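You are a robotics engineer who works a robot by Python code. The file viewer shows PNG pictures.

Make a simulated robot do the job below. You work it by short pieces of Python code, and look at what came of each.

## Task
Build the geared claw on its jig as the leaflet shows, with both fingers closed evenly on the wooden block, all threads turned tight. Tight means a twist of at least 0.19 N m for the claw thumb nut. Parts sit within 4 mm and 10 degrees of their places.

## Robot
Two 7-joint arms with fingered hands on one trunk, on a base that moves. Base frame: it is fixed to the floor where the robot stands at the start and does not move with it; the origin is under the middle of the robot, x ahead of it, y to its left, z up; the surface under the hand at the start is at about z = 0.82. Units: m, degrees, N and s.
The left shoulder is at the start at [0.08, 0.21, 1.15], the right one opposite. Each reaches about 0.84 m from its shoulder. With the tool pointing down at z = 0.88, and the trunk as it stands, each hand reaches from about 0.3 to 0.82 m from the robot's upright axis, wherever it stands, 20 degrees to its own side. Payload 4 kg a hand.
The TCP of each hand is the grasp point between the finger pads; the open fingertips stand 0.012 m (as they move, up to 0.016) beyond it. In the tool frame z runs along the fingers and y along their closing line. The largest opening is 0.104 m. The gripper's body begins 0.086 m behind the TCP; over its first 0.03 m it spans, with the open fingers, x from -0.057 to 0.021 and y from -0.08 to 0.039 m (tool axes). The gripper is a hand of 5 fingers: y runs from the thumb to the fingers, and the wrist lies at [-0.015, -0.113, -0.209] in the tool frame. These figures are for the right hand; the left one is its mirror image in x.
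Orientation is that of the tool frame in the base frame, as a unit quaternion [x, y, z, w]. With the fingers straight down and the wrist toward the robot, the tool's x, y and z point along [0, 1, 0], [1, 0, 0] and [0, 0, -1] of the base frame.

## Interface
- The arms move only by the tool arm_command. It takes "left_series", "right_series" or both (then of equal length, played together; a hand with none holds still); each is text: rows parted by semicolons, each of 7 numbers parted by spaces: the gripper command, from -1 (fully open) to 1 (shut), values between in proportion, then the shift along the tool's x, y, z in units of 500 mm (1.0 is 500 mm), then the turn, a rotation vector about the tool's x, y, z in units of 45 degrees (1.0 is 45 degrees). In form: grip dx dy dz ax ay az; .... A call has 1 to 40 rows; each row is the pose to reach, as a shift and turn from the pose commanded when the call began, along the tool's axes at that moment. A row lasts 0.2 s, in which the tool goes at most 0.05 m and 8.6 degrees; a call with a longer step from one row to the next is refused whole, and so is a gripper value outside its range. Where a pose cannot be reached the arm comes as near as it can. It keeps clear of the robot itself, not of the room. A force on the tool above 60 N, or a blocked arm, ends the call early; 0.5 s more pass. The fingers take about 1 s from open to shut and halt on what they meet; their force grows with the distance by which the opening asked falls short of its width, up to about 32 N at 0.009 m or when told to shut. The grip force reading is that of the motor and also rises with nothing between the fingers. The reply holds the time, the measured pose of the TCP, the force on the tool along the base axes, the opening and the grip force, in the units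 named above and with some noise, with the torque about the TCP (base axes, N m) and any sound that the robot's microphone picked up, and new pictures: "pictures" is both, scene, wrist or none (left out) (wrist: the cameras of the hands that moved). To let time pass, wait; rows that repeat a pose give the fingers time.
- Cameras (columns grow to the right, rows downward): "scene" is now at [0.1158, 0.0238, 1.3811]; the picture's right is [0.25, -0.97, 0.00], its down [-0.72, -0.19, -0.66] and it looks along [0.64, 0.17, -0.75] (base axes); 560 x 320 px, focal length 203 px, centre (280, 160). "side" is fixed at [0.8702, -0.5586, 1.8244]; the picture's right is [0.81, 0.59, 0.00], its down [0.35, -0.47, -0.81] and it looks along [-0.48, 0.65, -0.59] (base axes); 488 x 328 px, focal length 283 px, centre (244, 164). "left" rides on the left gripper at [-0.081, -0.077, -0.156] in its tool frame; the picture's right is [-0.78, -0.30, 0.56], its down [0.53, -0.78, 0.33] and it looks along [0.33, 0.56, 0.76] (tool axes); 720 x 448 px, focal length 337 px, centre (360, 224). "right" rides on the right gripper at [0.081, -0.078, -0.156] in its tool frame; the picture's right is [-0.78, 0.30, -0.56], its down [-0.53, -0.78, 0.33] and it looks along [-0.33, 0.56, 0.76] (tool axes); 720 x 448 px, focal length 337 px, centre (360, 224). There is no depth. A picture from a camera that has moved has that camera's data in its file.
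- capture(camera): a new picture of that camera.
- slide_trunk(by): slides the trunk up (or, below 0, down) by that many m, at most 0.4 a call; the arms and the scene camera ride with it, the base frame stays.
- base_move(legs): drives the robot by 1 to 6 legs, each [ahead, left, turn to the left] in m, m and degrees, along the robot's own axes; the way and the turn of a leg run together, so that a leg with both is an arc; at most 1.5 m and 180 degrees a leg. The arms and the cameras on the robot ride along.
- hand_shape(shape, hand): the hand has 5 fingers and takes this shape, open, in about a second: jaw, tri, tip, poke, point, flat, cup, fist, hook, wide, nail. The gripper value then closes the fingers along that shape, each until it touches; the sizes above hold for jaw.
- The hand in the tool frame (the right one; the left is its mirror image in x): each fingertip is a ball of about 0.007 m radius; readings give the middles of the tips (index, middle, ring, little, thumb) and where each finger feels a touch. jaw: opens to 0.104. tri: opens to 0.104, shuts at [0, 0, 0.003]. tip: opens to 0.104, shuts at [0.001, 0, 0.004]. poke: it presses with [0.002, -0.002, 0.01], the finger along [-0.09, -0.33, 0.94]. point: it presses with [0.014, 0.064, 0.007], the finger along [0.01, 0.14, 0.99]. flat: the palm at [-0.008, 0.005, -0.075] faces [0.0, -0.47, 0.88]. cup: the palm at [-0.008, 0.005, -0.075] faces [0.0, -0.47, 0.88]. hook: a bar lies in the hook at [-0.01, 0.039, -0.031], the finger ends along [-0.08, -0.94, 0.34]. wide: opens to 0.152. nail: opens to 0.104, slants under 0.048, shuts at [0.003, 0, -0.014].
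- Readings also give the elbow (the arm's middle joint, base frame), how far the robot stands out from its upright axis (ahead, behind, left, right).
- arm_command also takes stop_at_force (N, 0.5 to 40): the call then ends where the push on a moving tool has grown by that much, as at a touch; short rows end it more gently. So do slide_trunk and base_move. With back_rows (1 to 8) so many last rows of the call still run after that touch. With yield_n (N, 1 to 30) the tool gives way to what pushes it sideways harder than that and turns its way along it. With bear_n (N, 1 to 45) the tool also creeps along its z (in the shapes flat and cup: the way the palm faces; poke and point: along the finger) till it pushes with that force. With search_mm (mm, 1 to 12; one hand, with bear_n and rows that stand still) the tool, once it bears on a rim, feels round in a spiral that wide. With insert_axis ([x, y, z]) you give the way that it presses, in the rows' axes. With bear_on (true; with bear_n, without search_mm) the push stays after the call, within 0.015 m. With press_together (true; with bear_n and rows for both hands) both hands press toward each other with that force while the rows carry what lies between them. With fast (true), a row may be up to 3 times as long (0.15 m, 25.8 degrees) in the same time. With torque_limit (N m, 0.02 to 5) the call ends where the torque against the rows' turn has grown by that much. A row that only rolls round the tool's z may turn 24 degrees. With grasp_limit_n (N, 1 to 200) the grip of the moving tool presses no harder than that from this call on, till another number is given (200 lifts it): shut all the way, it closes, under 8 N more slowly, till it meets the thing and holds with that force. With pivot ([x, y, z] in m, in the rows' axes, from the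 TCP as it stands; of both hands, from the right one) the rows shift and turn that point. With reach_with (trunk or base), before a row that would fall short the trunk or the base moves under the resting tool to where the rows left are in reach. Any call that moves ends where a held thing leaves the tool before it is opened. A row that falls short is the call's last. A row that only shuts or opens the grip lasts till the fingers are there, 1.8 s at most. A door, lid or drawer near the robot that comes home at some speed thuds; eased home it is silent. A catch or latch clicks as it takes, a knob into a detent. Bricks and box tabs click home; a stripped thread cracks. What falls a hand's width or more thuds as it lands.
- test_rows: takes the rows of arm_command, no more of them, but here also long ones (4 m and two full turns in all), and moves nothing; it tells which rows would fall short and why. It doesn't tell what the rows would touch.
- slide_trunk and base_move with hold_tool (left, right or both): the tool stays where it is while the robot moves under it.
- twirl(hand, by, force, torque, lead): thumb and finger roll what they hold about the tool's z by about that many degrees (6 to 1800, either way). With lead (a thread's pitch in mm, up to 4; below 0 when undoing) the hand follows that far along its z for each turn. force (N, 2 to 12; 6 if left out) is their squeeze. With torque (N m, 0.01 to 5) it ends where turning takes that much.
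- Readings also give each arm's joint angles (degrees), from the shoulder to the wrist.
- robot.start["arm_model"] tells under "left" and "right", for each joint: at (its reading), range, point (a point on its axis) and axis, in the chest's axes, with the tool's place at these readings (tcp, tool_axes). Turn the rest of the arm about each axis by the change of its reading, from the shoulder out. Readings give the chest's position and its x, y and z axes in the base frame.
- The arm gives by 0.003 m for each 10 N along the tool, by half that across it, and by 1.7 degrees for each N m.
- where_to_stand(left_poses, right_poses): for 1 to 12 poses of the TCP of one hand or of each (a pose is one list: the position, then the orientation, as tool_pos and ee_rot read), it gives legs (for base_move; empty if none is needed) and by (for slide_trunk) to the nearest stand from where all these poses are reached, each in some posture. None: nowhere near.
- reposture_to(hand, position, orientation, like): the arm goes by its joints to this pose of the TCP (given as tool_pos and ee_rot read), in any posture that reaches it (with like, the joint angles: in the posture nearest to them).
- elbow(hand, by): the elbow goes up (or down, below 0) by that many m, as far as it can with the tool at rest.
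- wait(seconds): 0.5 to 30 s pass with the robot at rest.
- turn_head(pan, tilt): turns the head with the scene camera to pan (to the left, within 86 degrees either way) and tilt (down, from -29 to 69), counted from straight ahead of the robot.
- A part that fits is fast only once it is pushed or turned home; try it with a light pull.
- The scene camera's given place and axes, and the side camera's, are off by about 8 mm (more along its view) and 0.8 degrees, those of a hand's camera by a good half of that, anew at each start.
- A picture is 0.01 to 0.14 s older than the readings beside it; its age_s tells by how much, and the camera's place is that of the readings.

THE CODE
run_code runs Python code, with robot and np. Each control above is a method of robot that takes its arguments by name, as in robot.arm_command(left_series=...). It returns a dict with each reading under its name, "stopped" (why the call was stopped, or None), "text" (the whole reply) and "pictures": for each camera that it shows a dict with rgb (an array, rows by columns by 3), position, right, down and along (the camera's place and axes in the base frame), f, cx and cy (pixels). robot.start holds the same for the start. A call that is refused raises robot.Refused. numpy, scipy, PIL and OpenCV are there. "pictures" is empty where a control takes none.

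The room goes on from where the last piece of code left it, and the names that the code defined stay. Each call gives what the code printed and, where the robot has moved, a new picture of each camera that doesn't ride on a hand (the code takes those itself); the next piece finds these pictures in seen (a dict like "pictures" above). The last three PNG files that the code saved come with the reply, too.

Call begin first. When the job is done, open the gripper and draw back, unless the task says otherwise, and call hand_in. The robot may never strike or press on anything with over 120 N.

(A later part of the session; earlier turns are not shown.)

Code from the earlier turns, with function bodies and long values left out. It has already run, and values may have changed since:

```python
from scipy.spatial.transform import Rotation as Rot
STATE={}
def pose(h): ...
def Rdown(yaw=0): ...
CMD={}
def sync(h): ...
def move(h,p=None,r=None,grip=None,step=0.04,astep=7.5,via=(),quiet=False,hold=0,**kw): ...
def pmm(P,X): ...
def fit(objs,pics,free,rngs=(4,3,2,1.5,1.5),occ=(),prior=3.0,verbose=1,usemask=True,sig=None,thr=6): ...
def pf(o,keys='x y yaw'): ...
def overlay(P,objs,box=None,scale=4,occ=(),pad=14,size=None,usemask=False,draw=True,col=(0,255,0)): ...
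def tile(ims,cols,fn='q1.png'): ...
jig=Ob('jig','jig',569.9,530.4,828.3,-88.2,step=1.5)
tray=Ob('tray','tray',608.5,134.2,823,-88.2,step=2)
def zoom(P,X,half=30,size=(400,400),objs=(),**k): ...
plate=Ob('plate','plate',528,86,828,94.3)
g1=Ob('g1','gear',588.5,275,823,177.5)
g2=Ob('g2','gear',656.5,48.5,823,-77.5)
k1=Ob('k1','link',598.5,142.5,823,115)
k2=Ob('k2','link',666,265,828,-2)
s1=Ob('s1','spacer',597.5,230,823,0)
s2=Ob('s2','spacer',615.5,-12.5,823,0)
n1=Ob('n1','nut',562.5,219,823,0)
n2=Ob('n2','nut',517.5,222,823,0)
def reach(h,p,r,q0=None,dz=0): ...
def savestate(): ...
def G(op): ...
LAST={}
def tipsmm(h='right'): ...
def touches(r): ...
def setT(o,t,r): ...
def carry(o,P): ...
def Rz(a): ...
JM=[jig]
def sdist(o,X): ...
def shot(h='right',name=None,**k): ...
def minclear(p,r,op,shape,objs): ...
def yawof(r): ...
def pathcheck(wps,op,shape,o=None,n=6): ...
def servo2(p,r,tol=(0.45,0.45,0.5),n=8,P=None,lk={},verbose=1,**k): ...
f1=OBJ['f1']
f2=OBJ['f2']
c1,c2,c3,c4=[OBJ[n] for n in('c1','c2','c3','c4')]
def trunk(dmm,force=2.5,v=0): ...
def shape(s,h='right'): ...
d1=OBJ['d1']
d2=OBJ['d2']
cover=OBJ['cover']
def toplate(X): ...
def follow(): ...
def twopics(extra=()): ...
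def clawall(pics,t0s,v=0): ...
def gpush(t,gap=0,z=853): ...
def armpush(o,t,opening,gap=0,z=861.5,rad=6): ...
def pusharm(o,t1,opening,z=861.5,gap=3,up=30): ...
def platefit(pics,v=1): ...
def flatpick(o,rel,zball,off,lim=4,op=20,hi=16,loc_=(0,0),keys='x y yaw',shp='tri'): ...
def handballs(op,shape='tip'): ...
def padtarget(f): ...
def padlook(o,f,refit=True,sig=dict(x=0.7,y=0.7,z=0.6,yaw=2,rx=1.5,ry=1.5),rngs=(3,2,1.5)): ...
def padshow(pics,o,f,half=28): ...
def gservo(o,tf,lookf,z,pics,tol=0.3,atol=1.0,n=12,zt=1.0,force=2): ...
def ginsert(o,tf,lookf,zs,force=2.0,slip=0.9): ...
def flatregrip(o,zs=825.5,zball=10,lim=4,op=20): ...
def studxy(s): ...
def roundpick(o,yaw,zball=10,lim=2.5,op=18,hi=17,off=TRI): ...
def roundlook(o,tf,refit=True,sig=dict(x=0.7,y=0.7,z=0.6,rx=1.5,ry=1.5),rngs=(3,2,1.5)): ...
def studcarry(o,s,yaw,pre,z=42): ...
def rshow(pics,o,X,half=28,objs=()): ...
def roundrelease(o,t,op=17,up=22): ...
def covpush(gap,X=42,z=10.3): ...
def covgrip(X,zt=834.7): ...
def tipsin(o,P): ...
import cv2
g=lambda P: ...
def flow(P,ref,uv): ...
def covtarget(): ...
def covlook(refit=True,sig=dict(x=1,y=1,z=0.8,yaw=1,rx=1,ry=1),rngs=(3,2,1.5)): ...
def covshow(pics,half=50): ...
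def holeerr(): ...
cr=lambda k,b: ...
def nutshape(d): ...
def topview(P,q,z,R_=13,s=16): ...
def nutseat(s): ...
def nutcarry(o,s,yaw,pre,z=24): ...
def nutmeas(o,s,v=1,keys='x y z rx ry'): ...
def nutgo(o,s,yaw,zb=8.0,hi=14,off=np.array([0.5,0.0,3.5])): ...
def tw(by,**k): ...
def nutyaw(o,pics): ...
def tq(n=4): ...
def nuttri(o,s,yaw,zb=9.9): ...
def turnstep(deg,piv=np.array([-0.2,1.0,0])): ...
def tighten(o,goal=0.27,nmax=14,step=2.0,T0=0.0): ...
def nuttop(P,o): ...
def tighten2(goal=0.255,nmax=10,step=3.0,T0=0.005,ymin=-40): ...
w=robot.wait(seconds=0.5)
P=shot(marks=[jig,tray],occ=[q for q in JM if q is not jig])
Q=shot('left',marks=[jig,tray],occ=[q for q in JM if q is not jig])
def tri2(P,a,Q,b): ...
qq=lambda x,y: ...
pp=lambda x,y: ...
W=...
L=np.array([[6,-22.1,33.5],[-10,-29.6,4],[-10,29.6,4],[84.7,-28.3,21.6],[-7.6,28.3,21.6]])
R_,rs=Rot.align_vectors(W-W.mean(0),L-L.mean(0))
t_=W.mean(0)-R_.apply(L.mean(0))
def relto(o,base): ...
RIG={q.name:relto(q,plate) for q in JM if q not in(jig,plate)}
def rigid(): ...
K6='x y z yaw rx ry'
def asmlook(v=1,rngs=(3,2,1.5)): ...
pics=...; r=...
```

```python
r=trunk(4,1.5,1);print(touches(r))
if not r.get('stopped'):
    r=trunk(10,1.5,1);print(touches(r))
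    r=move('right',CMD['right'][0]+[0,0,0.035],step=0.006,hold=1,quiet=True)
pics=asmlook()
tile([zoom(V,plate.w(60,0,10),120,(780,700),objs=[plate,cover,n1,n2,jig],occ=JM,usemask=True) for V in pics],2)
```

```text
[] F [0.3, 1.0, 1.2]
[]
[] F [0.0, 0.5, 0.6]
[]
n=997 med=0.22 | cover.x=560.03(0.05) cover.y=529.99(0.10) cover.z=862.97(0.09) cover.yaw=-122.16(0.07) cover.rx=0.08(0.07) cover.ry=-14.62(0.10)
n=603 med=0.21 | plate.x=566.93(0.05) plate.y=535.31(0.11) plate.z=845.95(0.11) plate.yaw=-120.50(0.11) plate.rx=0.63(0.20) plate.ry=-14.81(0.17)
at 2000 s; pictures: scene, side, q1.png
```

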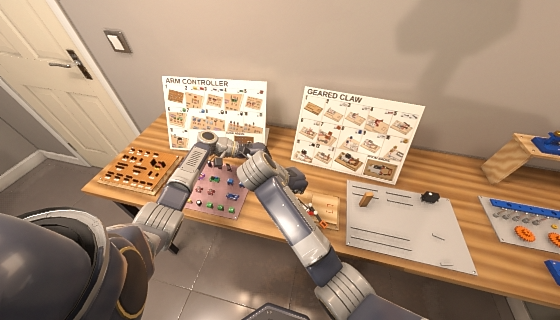

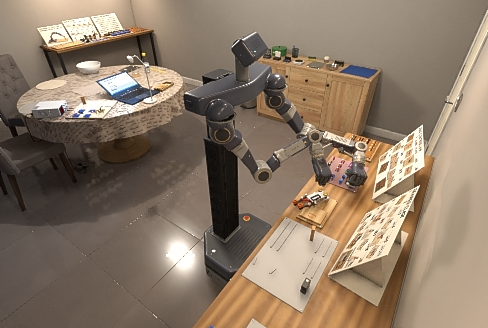

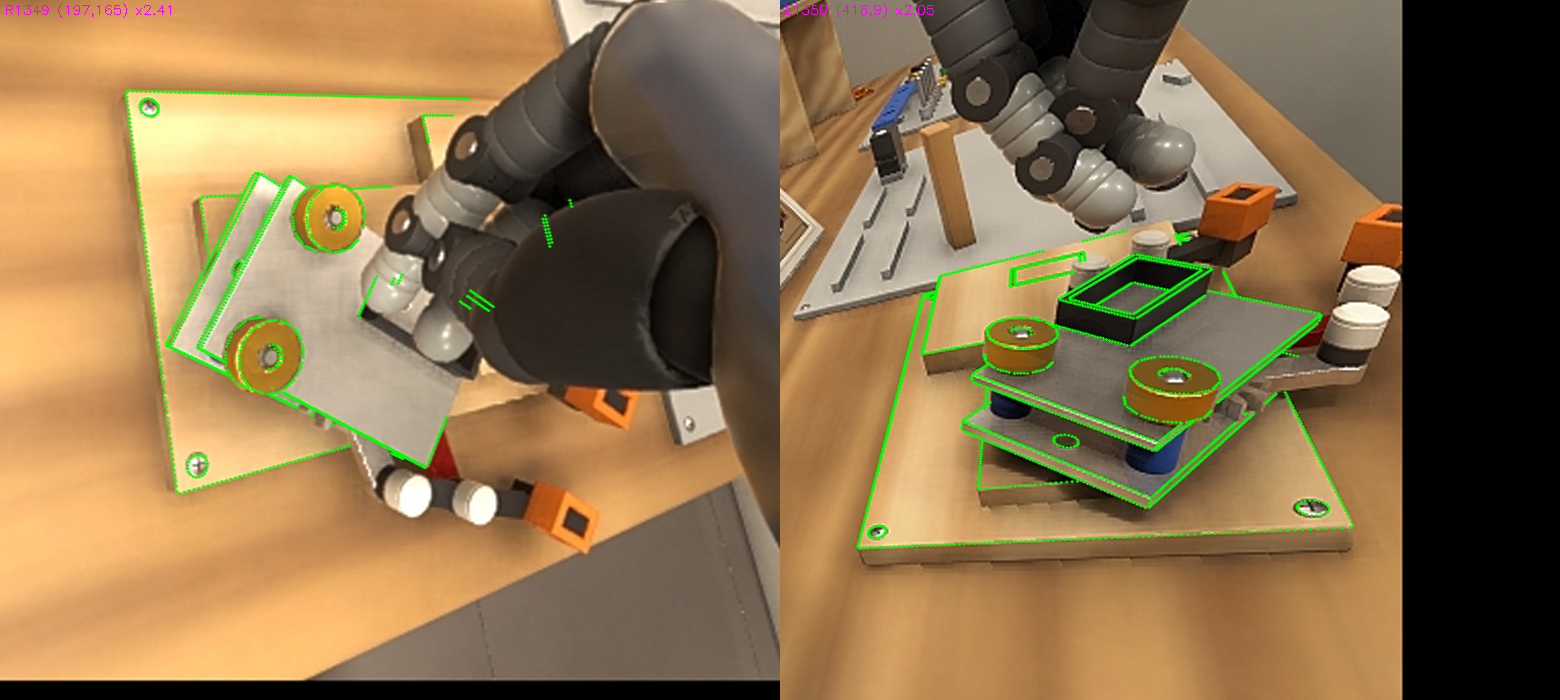

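```python
r=move('right',grip=G(40),hold=3,grasp_limit_n=20,quiet=True);print(tipsmm())
VIEWS=list(pics)
move('right',[0.535,0.44,0.935],Rdown(-5),step=0.015,hold=1,quiet=True);VIEWS.append(shot(marks=[jig,tray],occ=[q for q in JM if q is not jig]))
move('right',[0.575,0.49,0.935],Rdown(50),step=0.015,hold=1,quiet=True);VIEWS.append(shot(marks=[jig,tray],occ=[q for q in JM if q is not jig]))
fit([cover],VIEWS,pf(cover,K6),occ=[n1,n2],thr=4,rngs=(3,2,1.5))
fit([plate],VIEWS,pf(plate,K6),occ=[cover,n1,n2,s1,s2],thr=4,rngs=(3,2,1.5))
print('cover in plate',relto(cover,plate)[0],relto(cover,plate)[1].as_rotvec(degrees=True))
tile([zoom(V,plate.w(75,0,10),110,(780,700),objs=[plate,cover,jig],occ=JM,usemask=True) for V in VIEWS[2:]],2)
```

```text
[[5.6, -3.4, -5.9], [-9.7, 2.2, -8.3], [-0.2, 7.5, -6.5]]
loc R1351: edges 1139 (0.14) pts 834 (0.15) tool=[534.83 439.64 936.81] sd=[0.05 0.07 0.11] | -meas [0.8 0.5 0.8] [-0.03  0.14  0.08] | -cmd [-0.2 -0.4  1.8] [-0.03  0.14  0.13]
loc R1352: edges 477 (0.12) pts 73 (0.15) tool=[575.93 488.59 935.04] sd=[0.06 0.11 0.18] | -meas [ 0.2 -0.3  0.9] [-0.03 -0.09 -0.03] | -cmd [ 0.9 -1.4  0. ] [ 0.12 -0.02  0.09]
n=2277 med=0.22 | cover.x=559.99(0.04) cover.y=529.78(0.03) cover.z=862.81(0.04) cover.yaw=-122.15(0.05) cover.rx=-0.02(0.07) cover.ry=-14.65(0.09)
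n=898 med=0.26 | plate.x=566.88(0.04) plate.y=535.27(0.06) plate.z=845.90(0.08) plate.yaw=-120.60(0.07) plate.rx=0.73(0.16) plate.ry=-14.66(0.13)
cover in plate [ 5.7422  0.6349 18.1719] [ 0.3782 -0.635  -1.4575]
at 2012 s; pictures: scene, side, q1.png
```

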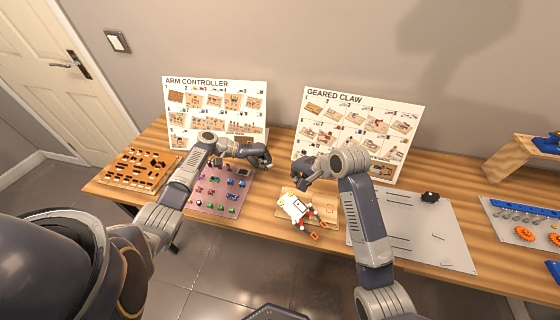

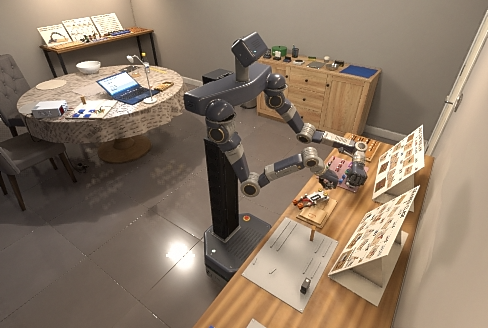

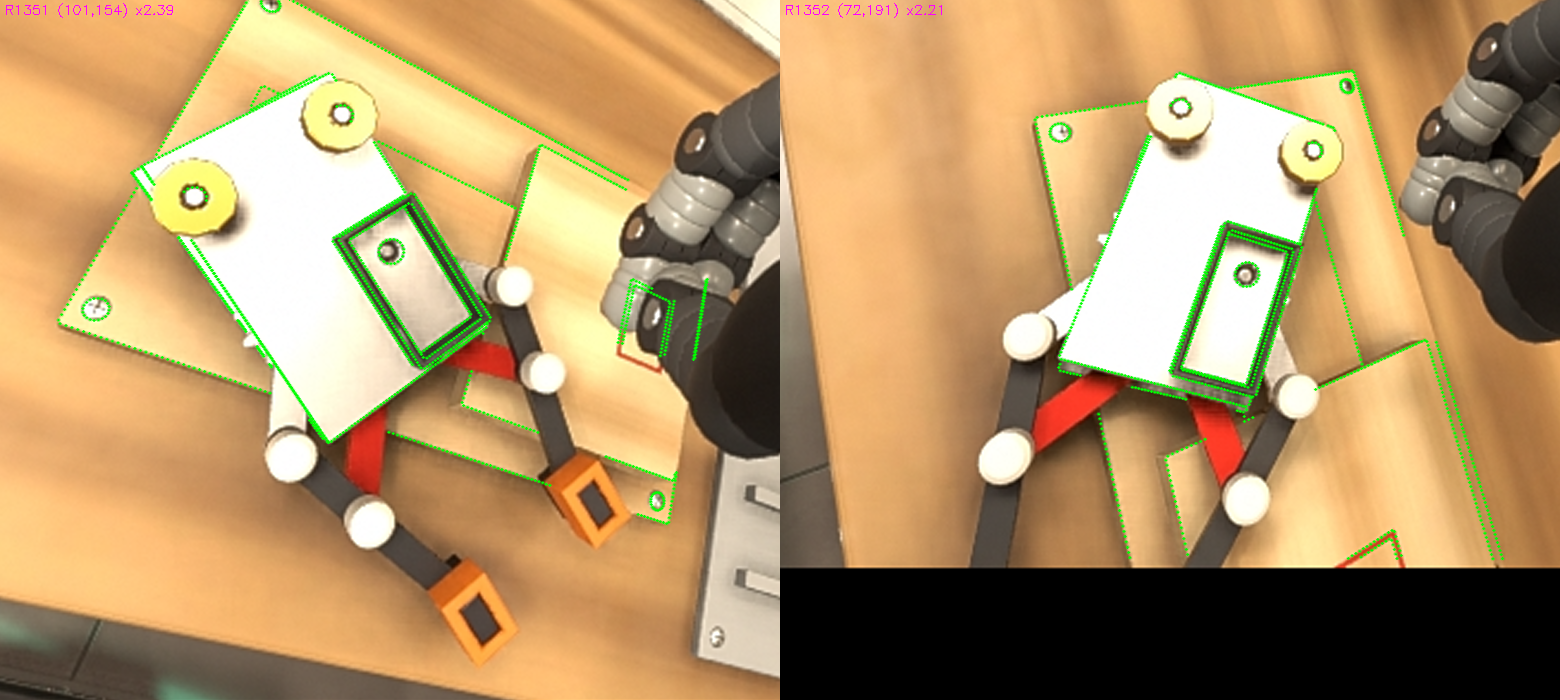

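```python
r=move('right',grip=-1,hold=5,grasp_limit_n=200,quiet=True);print(tipsmm(),touches(r))
if tipsmm()[2][1]>-40:
    r=shape('flat');print(tipsmm());r=shape('tri');print(tipsmm())
r=move('right',grip=G(68),hold=3,quiet=True);print(STATE['right_fingertips'],STATE['right_opening'])
```

```text
[[8.8, 54.9, 4.1], [-7.8, 58.9, 4.3], [0.0, -59.8, 0.8]] []
[[0.0088, 0.0407, 0.0042], [-0.0093, 0.0412, 0.0035], [-0.0257, -0.0063, -0.0547], [-0.0366, -0.0087, -0.0617], [0.0002, -0.0414, 0.0025]] 0.0699
at 2022 s; pictures: scene, side
```

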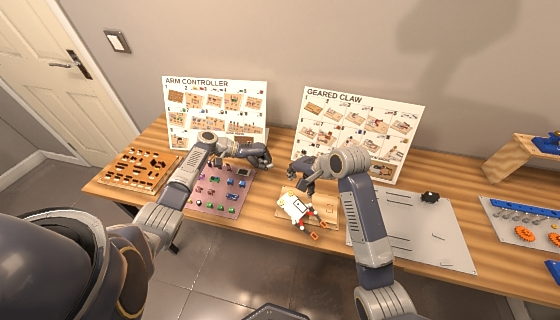

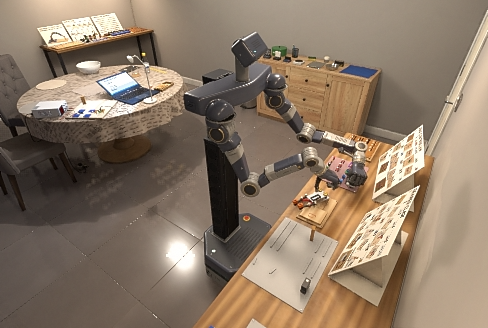

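```python
def rigclaw(t1,t2,k1t=None,k2t=None):
    for s,t,tk,g_,k,f,ca,cb,pd in((-1,t1,k1t or t1,g1,k1,f2,c3,c1,d2),(1,t2,k2t or t2,g2,k2,f1,c4,c2,d1)):
        a=np.array([48,s*15,4.35]);b=np.array([78,s*8,4.4]);A=a+Rz(s*t).apply([40,0,0]);B=b+Rz(s*tk).apply([40,0,0])
        fy=np.degrees(np.arctan2(*(B-A)[1::-1]))
        RIG[g_.name]=(a,Rz(s*t));RIG[k.name]=(b,Rz(s*tk));RIG[f.name]=(np.r_[A[:2],10.8],Rz(fy))
        RIG[ca.name]=(np.r_[A[:2],16.9],Rot.identity());RIG[cb.name]=(np.r_[B[:2],16.9],Rot.identity())
        RIG[pd.name]=(RIG[f.name][0]+Rz(fy).apply([74,-0.22*s,6.0]),Rz(fy+s*13.57))
    rigid()
RIG['cover']=relto(cover,plate)
rigclaw(39,38)
V=VIEWS[2]
def ontoplane(V,uv,zloc):
    d=V['along']+V['right']*(uv[0]-V['cx'])/V['f']+V['down']*(uv[1]-V['cy'])/V['f'];t,Rm=plate.T();c=Rm.T@(V['position']*1000-t);d=Rm.T@d;return c+d*(zloc-c[2])/d[2]
pz=lambda x,y:(101+x/2.39,154+y/2.39)
for nme,uv in(('c3',(291,458)),('c1',(371,522)),('c4',(514,286)),('c2',(546,374))):
    X=ontoplane(V,pz(*uv),27.5);pv={'c3':(48,-15),'c4':(48,15),'c1':(78,-8),'c2':(78,8)}[nme];print(nme,np.round(X,1),round(np.degrees(np.arctan2(X[1]-pv[1],X[0]-pv[0])),1),round(np.hypot(X[0]-pv[0],X[1]-pv[1]),1))
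```

```text
c3 [ 78.9 -39.5  27.5] -38.5 39.4
c1 [108.  -32.9  27.5] -39.7 38.9
c4 [78.3 39.5 27.5] 38.9 39.0
c2 [108.   32.8  27.5] 39.5 38.9
at 2022 s; pictures: none, as the robot has not moved
```

```python
rigclaw(38.5,38.9,39.7,39.5)
for q in (f1,f2,d1,d2): fit([q],[VIEWS[0],VIEWS[1],VIEWS[2]],pf(q,K6),occ=[x for x in JM if x is not q],thr=3,rngs=(5,3,2,1.5),verbose=0);print(q.name,np.round(relto(q,plate)[0],1),np.round(relto(q,plate)[1].as_rotvec(degrees=True),1))
print('tip bottoms',[np.round(f.w(74,0,-6.5),1) for f in(f1,f2)],'plate corners',[np.round(plate.w(x,y,0),1) for x in(-10,88) for y in(-29.6,29.6)])
Ra=Rot.from_matrix(cover.T()[1]);rg=Ra*Rdown(90)
for X in (34,38,42):
    pg=cover.w(X,0,-0.3)-rg.apply([0,-0.4,3.6])
    print(X,np.round(pg,1),yawof(rg),[(q.name,minclear(pg,rg,68,'tri',[q])[0],minclear(pg,rg,55,'tri',[q])[0]) for q in(jig,plate,g1,g2,c3,c4,n1,n2)],reach('right',pg/1000,rg))
print('camera',np.round(pg+rg.apply([81,-78,-156])),'left cam',np.round(LAST['left']['position']*1000))
tile([zoom(V,plate.w(75,0,10),110,(780,700),objs=[q for q in JM if q is not jig],occ=JM,usemask=True) for V in (VIEWS[2],VIEWS[1])],2)
```

```text
f1 [79.7 40.9 12.8] [ 12.   -2.3 -14.6]
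f2 [ 79.8 -38.9  11.1] [-0.4  0.4 11.1]
d1 [150.4  22.   19.8] [ 1.1 -1.  -2.2]
d2 [152.5 -24.1  16.4] [ 1.9  0.5 -2.3]
tip bottoms [array([510. , 392.8, 836.8]), array([470.5, 416.8, 823.3])] plate corners [array([547.1, 559. , 841. ]), array([596.5, 528.8, 853.6]), array([499. , 474.7, 827.3]), array([548.3, 444.5, 839.9])]
34 [542.  500.8 861.5] -33.010836749172284 [('jig', np.float64(10.0), np.float64(11.4)), ('plate', np.float64(11.2), np.float64(7.7)), ('g1', np.float64(6.7), np.float64(2.0)), ('g2', np.float64(5.7), np.float64(2.0)), ('c3', np.float64(27.0), np.float64(26.7)), ('c4', np.float64(17.0), np.float64(16.9)), ('n1', np.float64(17.2), np.float64(13.4)), ('n2', np.float64(20.9), np.float64(18.1))] 27
38 [539.9 497.4 861. ] -33.010836749172284 [('jig', np.float64(9.6), np.float64(10.8)), ('plate', np.float64(11.3), np.float64(7.8)), ('g1', np.float64(5.8), np.float64(1.9)), ('g2', np.float64(5.6), np.float64(1.8)), ('c3', np.float64(23.0), np.float64(22.7)), ('c4', np.float64(13.0), np.float64(12.9)), ('n1', np.float64(20.2), np.float64(16.8)), ('n2', np.float64(24.5), np.float64(21.7))] 27
42 [537.9 494.  860.4] -33.010836749172284 [('jig', np.float64(9.6), np.float64(10.3)), ('plate', np.float64(11.4), np.float64(7.9)), ('g1', np.float64(5.2), np.float64(1.1)), ('g2', np.float64(5.7), np.float64(2.2)), ('c3', np.float64(19.0), np.float64(18.7)), ('c4', np.float64(9.0), np.float64(8.9)), ('n1', np.float64(23.3), np.float64(20.3)), ('n2', np.float64(28.0), np.float64(25.3))] 27
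camera [ 476.  604. 1006.] left cam [547. 739. 994.]
at 2022 s; pictures: q1.png
```

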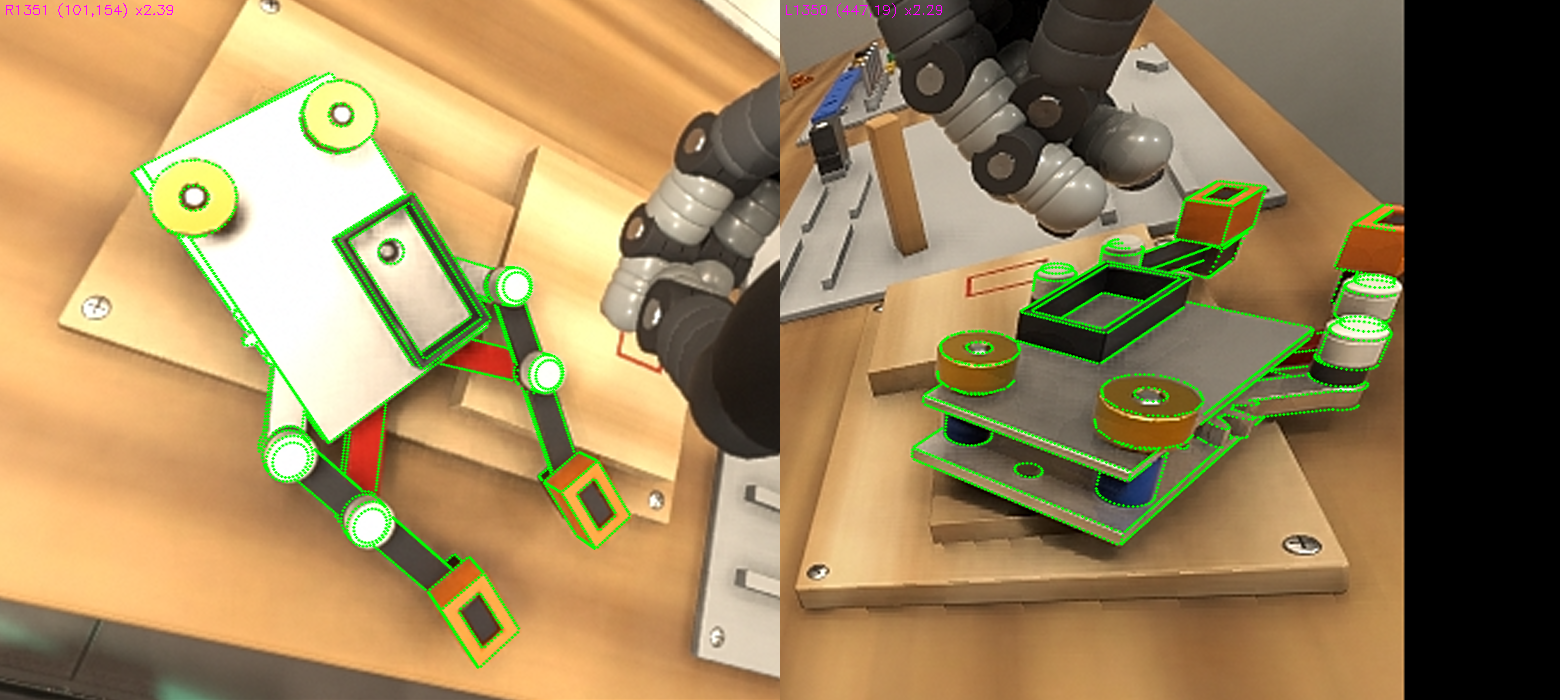

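```python
za=Ra.apply([0,0,1]);pg=cover.w(40,0,-0.5)-rg.apply([0,-0.4,3.6]);sync('right')
wps=[(pose('right')[0]*1000,CMD['right'][1]),(pg+za*65,rg),(pg+za*25,rg),(pg,rg)];pathcheck(wps,68,'tri')
lkA=dict(marks=[jig,tray],occ=[q for q in JM if q is not jig])
move('right',(pg+za*65)/1000,rg,step=0.015,astep=6,quiet=True)
move('right',(pg+za*28)/1000,rg,step=0.008,hold=1,quiet=True)
P=servo2(pg+za*22,rg,tol=(0.8,0.8,1.0),lk=lkA,step=0.004)
r=move('right',CMD['right'][0]-za*0.014,step=0.003,stop_at_force=2.5,hold=1,quiet=True);print(touches(r))
P=servo2(pg+za*6,rg,tol=(0.7,0.7,0.8),lk=lkA,step=0.003)
P=servo2(pg,rg,tol=(0.7,0.7,0.6),P=P,lk=lkA,step=0.002)
pics=asmlook();w=robot.wait(seconds=0.5);print(touches(w),tipsin(cover,pics[0]))
tile([zoom(V,cover.w(35,0,0),65,(780,700),objs=[cover],occ=JM,usemask=True) for V in pics],2)
```

```text
[522. 496. 923.] -33 hand (np.float64(38.7), 'n1:inail') part (99, '')
[533. 496. 885.] -33 hand (np.float64(11.3), 'cover:middle') part (99, '')
[539. 496. 861.] -33 hand (np.float64(5.2), 'g1:thumb') part (99, '')
servo2 1 err [-0.36 -0.05  0.72] [-0.21  0.07  0.17] F [0.6, -0.1, -0.5]
[]
servo2 1 err [ 0.24 -0.17  0.08] [-0.19  0.14  0.12] F [-0.7, 0.0, -0.3]
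servo2 3 err [-0.08 -0.09 -0.4 ] [0.03 0.13 0.02] F [-1.0, -0.7, 0.3]
n=1223 med=0.21 | cover.x=559.94(0.05) cover.y=529.68(0.06) cover.z=862.69(0.07) cover.yaw=-122.08(0.06) cover.rx=0.08(0.07) cover.ry=-14.51(0.10)
n=549 med=0.31 | plate.x=566.86(0.07) plate.y=534.63(0.08) plate.z=845.39(0.10) plate.yaw=-120.77(0.14) plate.rx=0.24(0.25) plate.ry=-14.24(0.25)
[] [[31.3, 41.0, -1.4], [49.4, 41.5, -0.7], [39.8, -41.1, 0.3]]
at 2033 s; pictures: scene, side, q1.png
```

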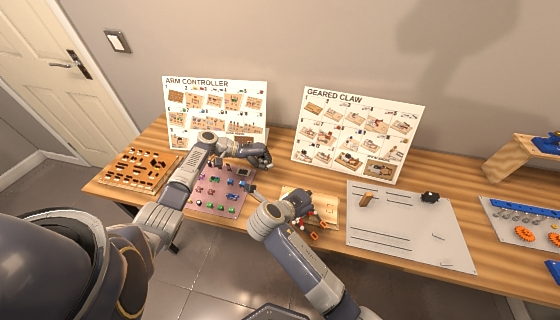

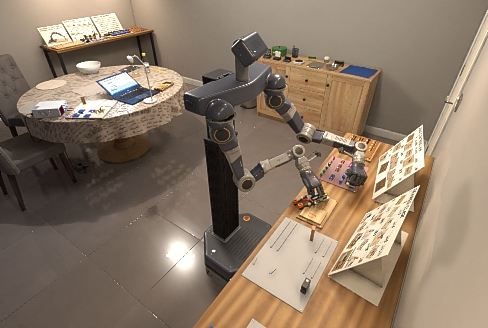

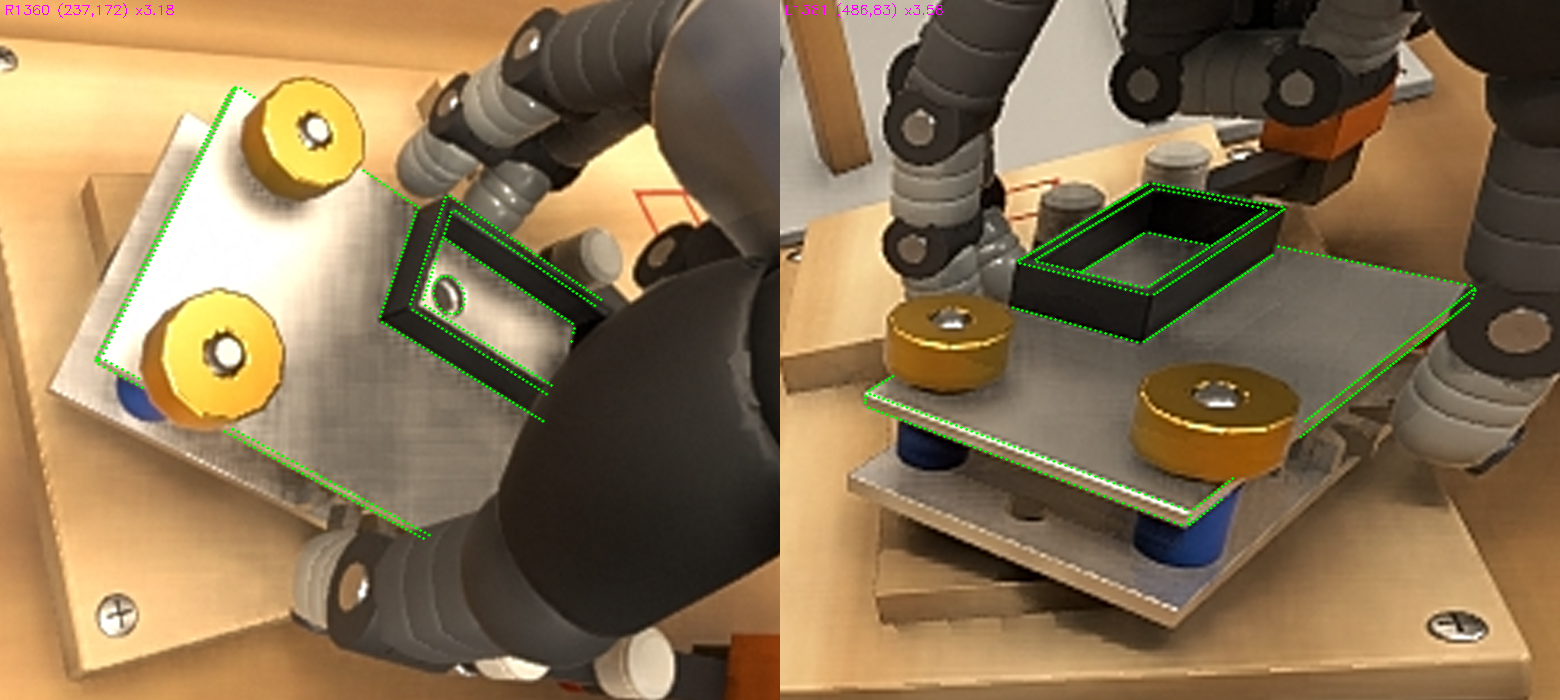

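```python
def asmheld(v=0,rngs=(3,2,1.5),sig=None):
    mv=[q for q in JM if q is not jig]
    P=shot(marks=[jig,tray],occ=mv,verbose=0);Q=shot('left',marks=[jig,tray],occ=mv,verbose=0)
    def place():
        t,Rm=cover.T();Rr=Rot.from_matrix(Rm)*RIG['cover'][1].inv();setT(plate,t-Rr.apply(RIG['cover'][0]),Rr);rigid()
    if getattr(cover,'inhand',False): carry(cover,P);place()
    res=fit([cover],[P,Q],pf(cover,K6),occ=[n1,n2],thr=4,rngs=rngs,verbose=v);place()
    t,Rm=cover.T();cover.held=(P['vr'].inv().apply(t-P['vp']*1000),P['vr'].inv()*Rot.from_matrix(Rm))
    z=cover.held[1].apply([0,0,1])
    print('plate',np.round([plate.v[k] for k in K6.split()],2),'held',np.round(cover.held[0],2),'tilt in hand',np.round(np.degrees(z[:2]),1),'F',STATE['right_force'],'op',STATE['right_opening'],'fit',res[0],round(float(res[1]),2))
    return [P,Q]
r=move('right',grip=1,hold=2,grasp_limit_n=6);print(touches(r))
r=move('right',grip=1,hold=4,grasp_limit_n=20);print(touches(r))
pics=asmheld();print(tipsin(cover,pics[0]));cover.inhand=True
r=trunk(4,None);print(touches(r))
for i in range(2):
    w=robot.wait(seconds=2);pics=asmheld();print(w['right_mean force'],w['right_ft_torque'],touches(w))
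tile([zoom(V,cover.w(35,0,0),75,(780,700),objs=[cover,plate],occ=JM,usemask=True) for V in pics],2)
```

```text
R t=2035 p=[0.5395 0.4958 0.8615] yaw=-33.1 z=[ 0.251  0.    -0.968] F=[0.6, -1.3, 0.7] T=[-0.03, 0.03, 0.0] op=0.0519 gf=0.0
['right_touch: [-, [-0.0051, 0.0261, 0.0096], -, -, -]']
R t=2036 p=[0.5394 0.4958 0.8612] yaw=-33.1 z=[ 0.251  0.    -0.968] F=[0.0, -0.3, 0.2] T=[0.0, 0.01, 0.04] op=0.0483 gf=0.1
[]
plate [ 566.87  535.59  845.88 -120.41   -0.38  -14.84] held [40.75 -0.64  2.74] tilt in hand [ 0.8 -0.9] F [0.0, -0.3, 0.2] op 0.0483 fit 748 0.35
[[30.7, 22.3, -3.3], [50.3, 23.3, -2.7], [41.7, -47.0, -0.1]]
['right_touch: [[0.0054, 0.0156, 0.0097], -, -, -, -]']
plate [ 566.82  535.57  850.07 -121.04   -0.63  -14.16] held [41.18 -0.62  2.33] tilt in hand [ 1.3 -0.5] F [-0.1, -0.4, -2.6] op 0.0481 fit 642 0.55
[-0.13, 0.01, -1.1] [0.0, 0.14, 0.03] ['right_touch: [[0.0061, 0.0076, 0.0084], [-0.003, 0.008, 0.0118], -, -, -]']
plate [ 569.8   533.53  850.37 -121.27   -0.79  -15.11] held [40.19  0.99  3.93] tilt in hand [ 1.3 -1.5] F [-0.1, -0.4, -2.6] op 0.0481 fit 674 0.58
[-2.49, -1.05, 8.04] [0.3, 0.64, 0.08] ['right_touch: [[0.0048, 0.0043, 0.0078], [-0.0031, 0.0046, 0.0104], -, -, -]']
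at 2042 s; pictures: scene, side, q1.png
```

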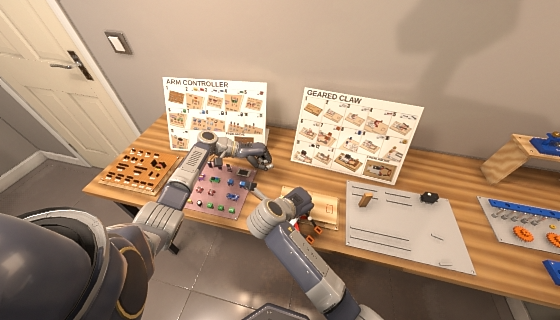

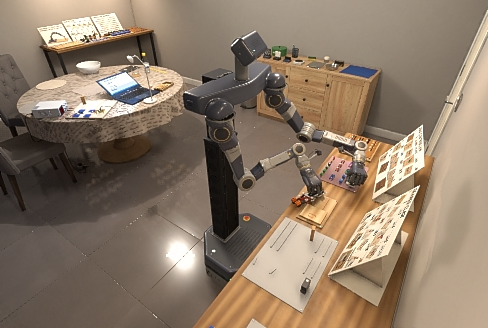

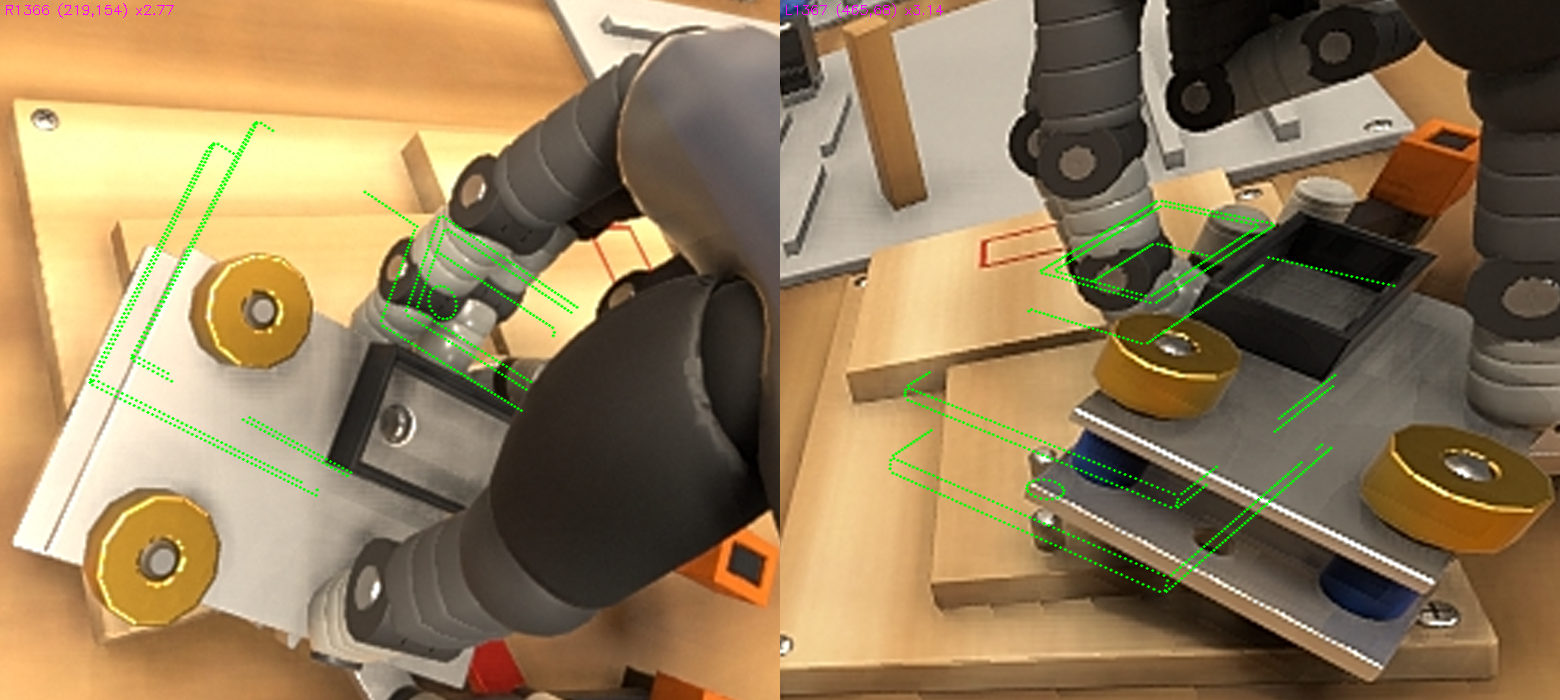

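```python
cover.inhand=False
print(w['right_fingertips'],w['right_opening'],w['right_grasp_force'],w['right_tool_pos'])
P,Q=pics
tile([cv2.resize(P['rgb'],(1440,896),interpolation=cv2.INTER_CUBIC)],1,'q1.png')
tile([overlay(Q,[],(420,30,720,320),size=(1050,1015))],1,'q2.png')
S_=seen['scene']['rgb'];T_=seen['side']['rgb']
tile([cv2.resize(S_[170:270,250:370],(720,600),interpolation=cv2.INTER_CUBIC),cv2.resize(T_[160:240,265:361],(720,600),interpolation=cv2.INTER_CUBIC)],2,'q3.png')
```

```text
[[0.0083, 0.0031, 0.0036], [-0.0079, 0.0083, 0.0032], [-0.025, -0.0034, -0.0658], [-0.0379, -0.0048, -0.0695], [-0.0047, -0.0514, 0.0034]] 0.0445 20.2 [0.5386, 0.4951, 0.8699]
at 2042 s; pictures: q1.png, q2.png, q3.png
```

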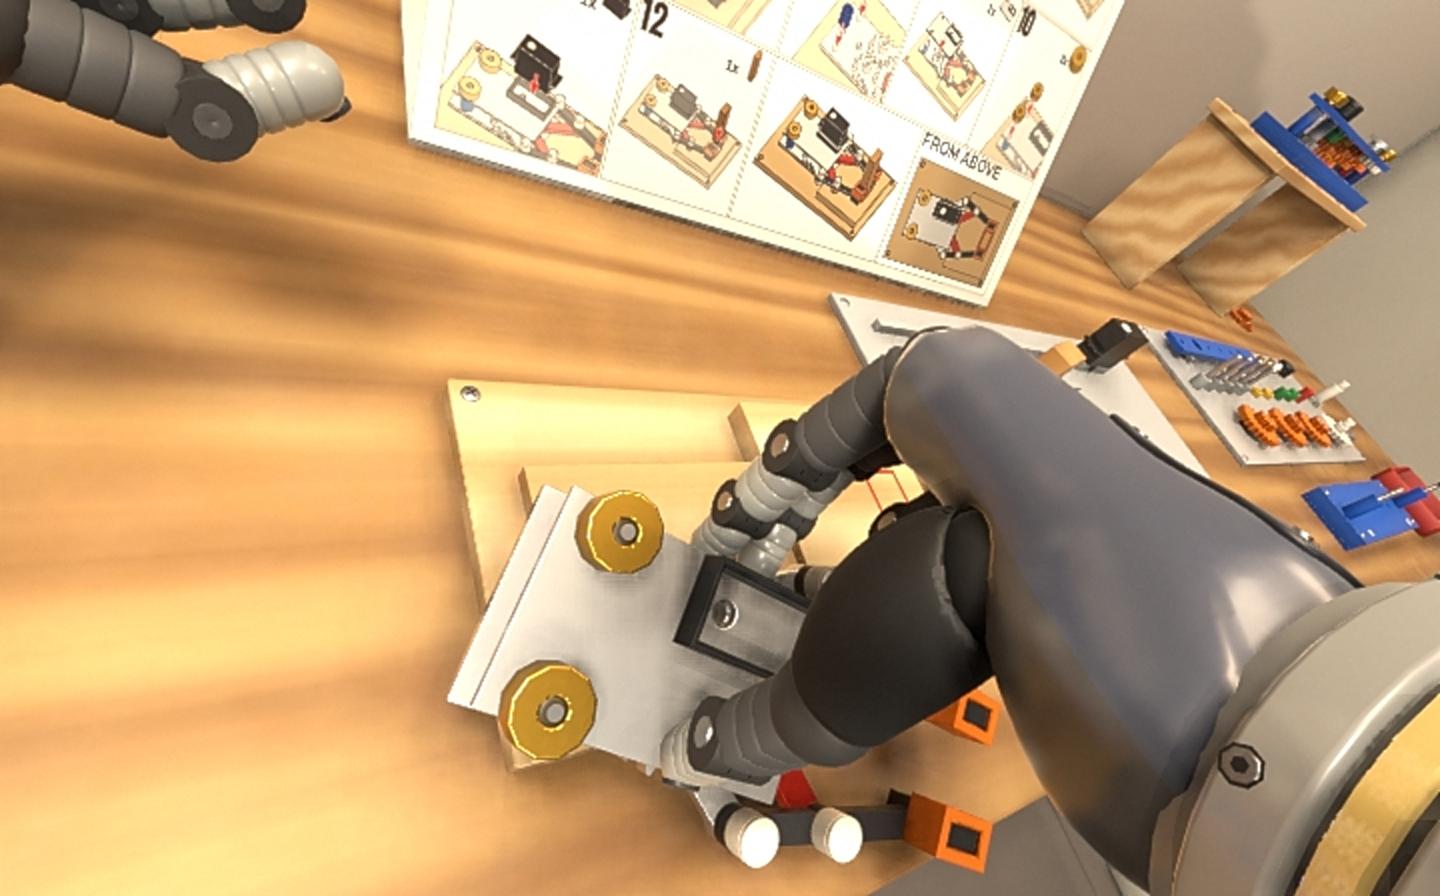

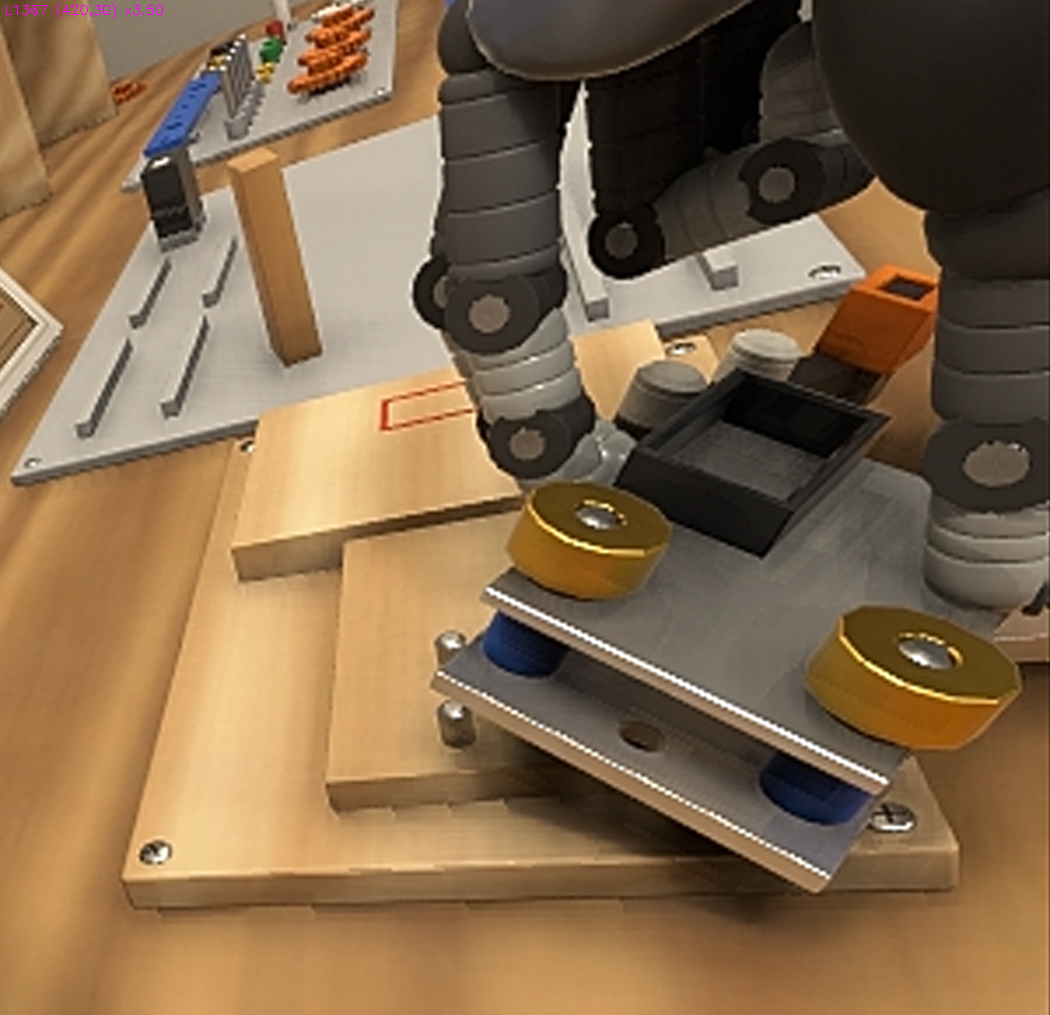

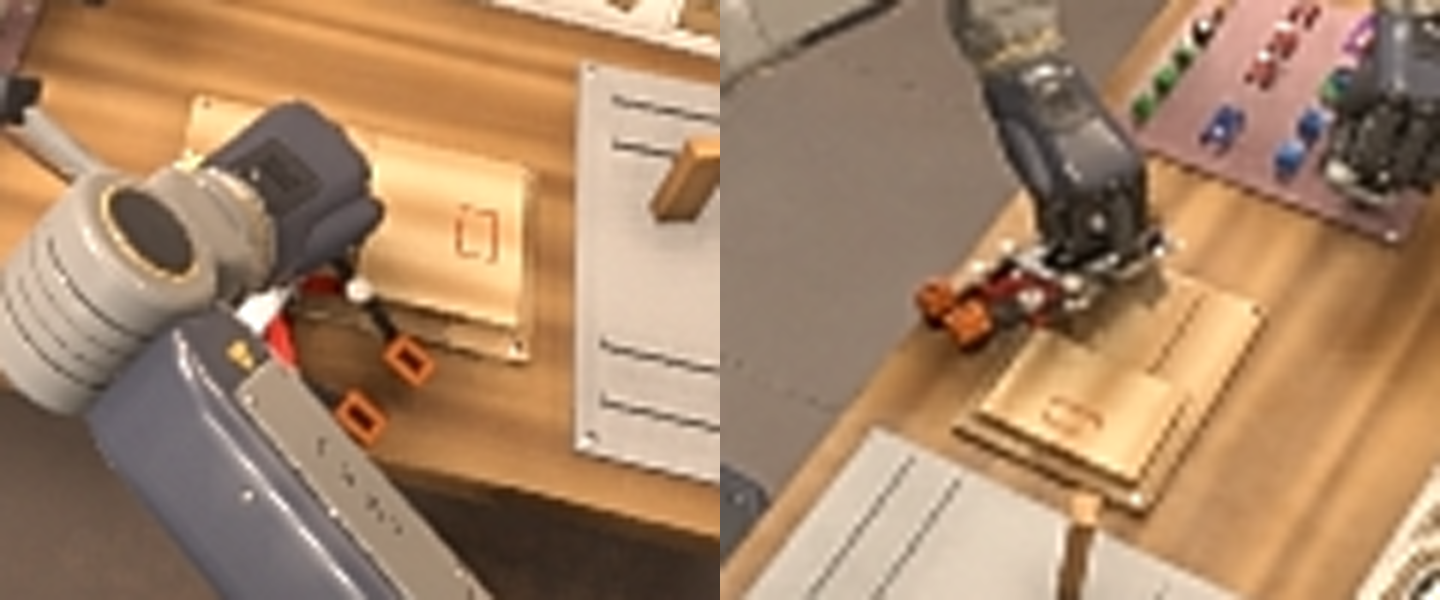

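```python
qq=lambda x,y:(420+x/3.5,30+y/3.5)
W=np.array([tri2(P,pp(553,713),Q,qq(925,652)),tri2(P,pp(626,532),Q,qq(597,517)),tri2(P,pp(447,697),Q,qq(826,878)),tri2(P,pp(542,486),Q,qq(436,675)),tri2(P,pp(686,648),Q,qq(772,510)),tri2(P,pp(722,557),Q,qq(628,452))])
L=np.array([[6,-22.1,33.5],[6,22.1,33.5],[-10,-29.6,4],[-10,29.6,4],[35.3,2.5,31.2],[35.5,27.8,31.2]])
R_,rs=Rot.align_vectors(W-W.mean(0),L-L.mean(0));t_=W.mean(0)-R_.apply(L.mean(0));print(np.round(W,1),rs)
setT(plate,t_,R_);rigid();print(plate)
fit([cover],[P,Q],pf(cover,K6),occ=[n1,n2],thr=4,rngs=(5,4,3,2,1.5))
def placefromcover():
    t,Rm=cover.T();Rr=Rot.from_matrix(Rm)*RIG['cover'][1].inv();setT(plate,t-Rr.apply(RIG['cover'][0]),Rr);rigid()
placefromcover();print(plate)
STATE.update({k_:v_ for k_,v_ in w.items() if k_.startswith(('left','right'))})
print('tips in plate frame',tipsin(plate,P))
print('plate corners',[np.round(plate.w(x,y,0),1).tolist() for x in(-10,88) for y in(-29.6,29.6)])
print('tip bottoms',[np.round(f.w(74,0,-6.5),1) for f in(f1,f2)])
Xs=np.array([plate.w(x,y,0) for x in np.arange(-10,89,2) for y in np.arange(-29.6,30,2)]);dd=sdist(jig,Xs);i=dd.argmin();print('nearest to jig',dd[i],Xs[i],toplate(Xs[i]))
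tile([zoom(V,plate.w(50,0,10),100,(780,700),objs=[q for q in JM if q is not jig],occ=JM,usemask=True) for V in(P,Q)],2)
```

```text
[[509.5 559.2 869. ]
 [543.6 540.5 887. ]
 [523.4 574.1 841.7]
 [569.1 549.6 866. ]
 [519.1 524.  873.3]
 [537.5 512.3 882.8]] 3.1374279260554006
plate x=544.00 y=553.26 z=848.67 yaw=-116.56 rx=-4.16 ry=-25.85
n=748 med=0.21 | cover.x=533.45(0.05) cover.y=548.37(0.05) cover.z=865.02(0.06) cover.yaw=-117.41(0.08) cover.rx=-2.63(0.07) cover.ry=-26.83(0.15)
plate x=543.39 y=553.26 z=849.50 yaw=-115.77 rx=-1.87 ry=-26.78
tips in plate frame [[43.6, 32.2, 9.0], [60.2, 35.6, 9.6], [49.7, -22.2, 21.1]]
plate corners [[523.6, 575.0, 838.8], [571.0, 549.6, 863.6], [484.9, 486.4, 822.3], [532.3, 461.1, 847.2]]
tip bottoms [array([500.8, 406.5, 838. ]), array([462.1, 426.8, 817.7])]
nearest to jig 1.8879082065152097 [504.6862 531.5947 830.7179] [ 38.  -29.6  -0. ]
at 2042 s; pictures: q1.png
```

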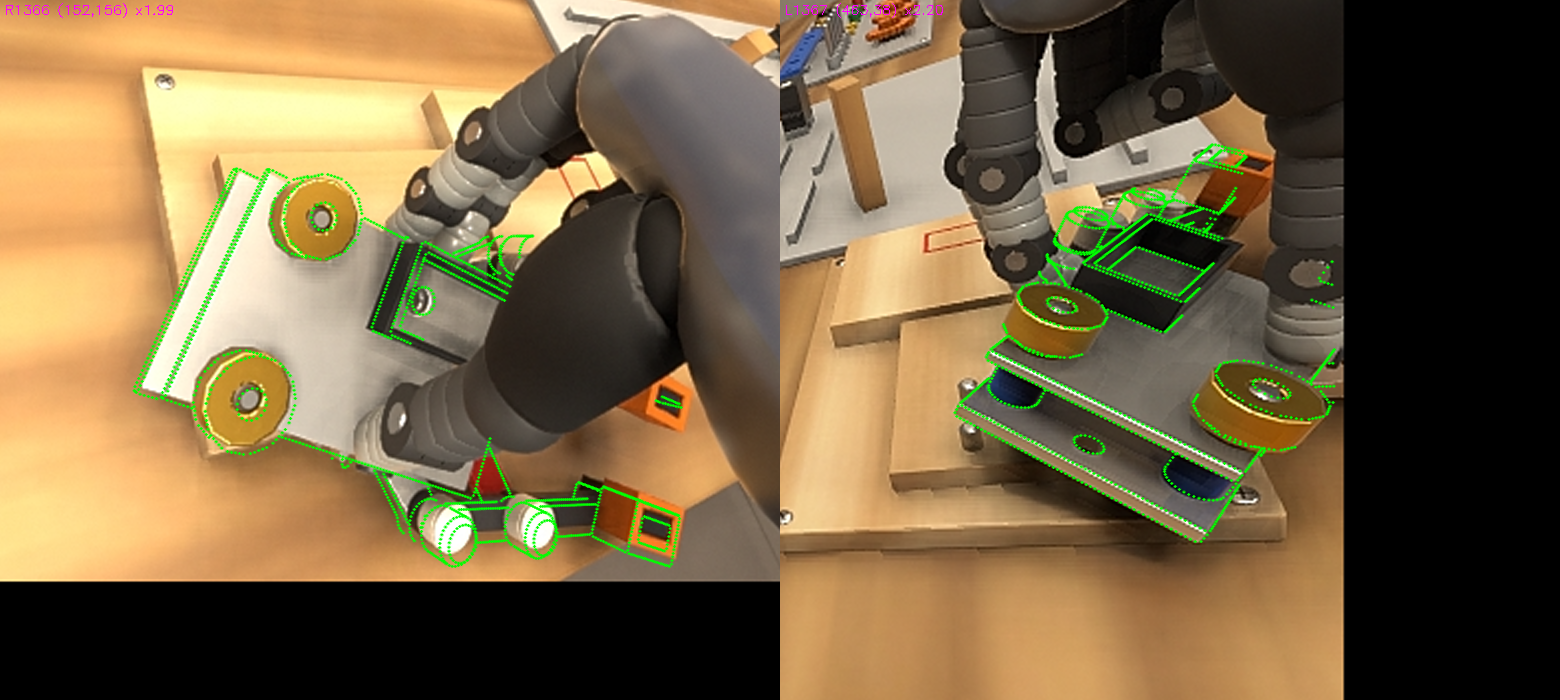

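```python
print(np.round(P['vp']*1000,1),w['right_tool_pos'],P['rh'][0],np.round(Q['vp']*1000,1),w['left_tool_pos'])
T=np.array(w['right_fingertips'])[[0,1,4]]*1000;Tw=P['vp']*1000+P['vr'].apply(T);print(np.round(Tw,1))
ims=[]
for V,box in((P,(280,200,480,420)),(Q,(520,90,720,310))):
    im=cv2.resize(V['rgb'][box[1]:box[3],box[0]:box[2]],None,fx=3.8,fy=3.8,interpolation=cv2.INTER_CUBIC).copy()
    for X in Tw:
        u=(pmm(V,X)-box[:2]+0.5)*3.8;rr=7.2*V['f']/((X-V['position']*1000)@V['along'])*3.8;cv2.circle(im,(int(u[0]),int(u[1])),int(rr),(0,255,0),1)
    ims.append(im)
tile(ims,2)
```

```text
[540.2 495.  865.4] [0.5386, 0.4951, 0.8699] [0.539  0.4944 0.8639] [655.9 616.9 888.5] [0.6567, 0.6171, 0.8883]
[[547.9 500.4 863.7]
 [543.8 483.9 862.9]
 [496.5 518.5 850.7]]
at 2042 s; pictures: q1.png
```

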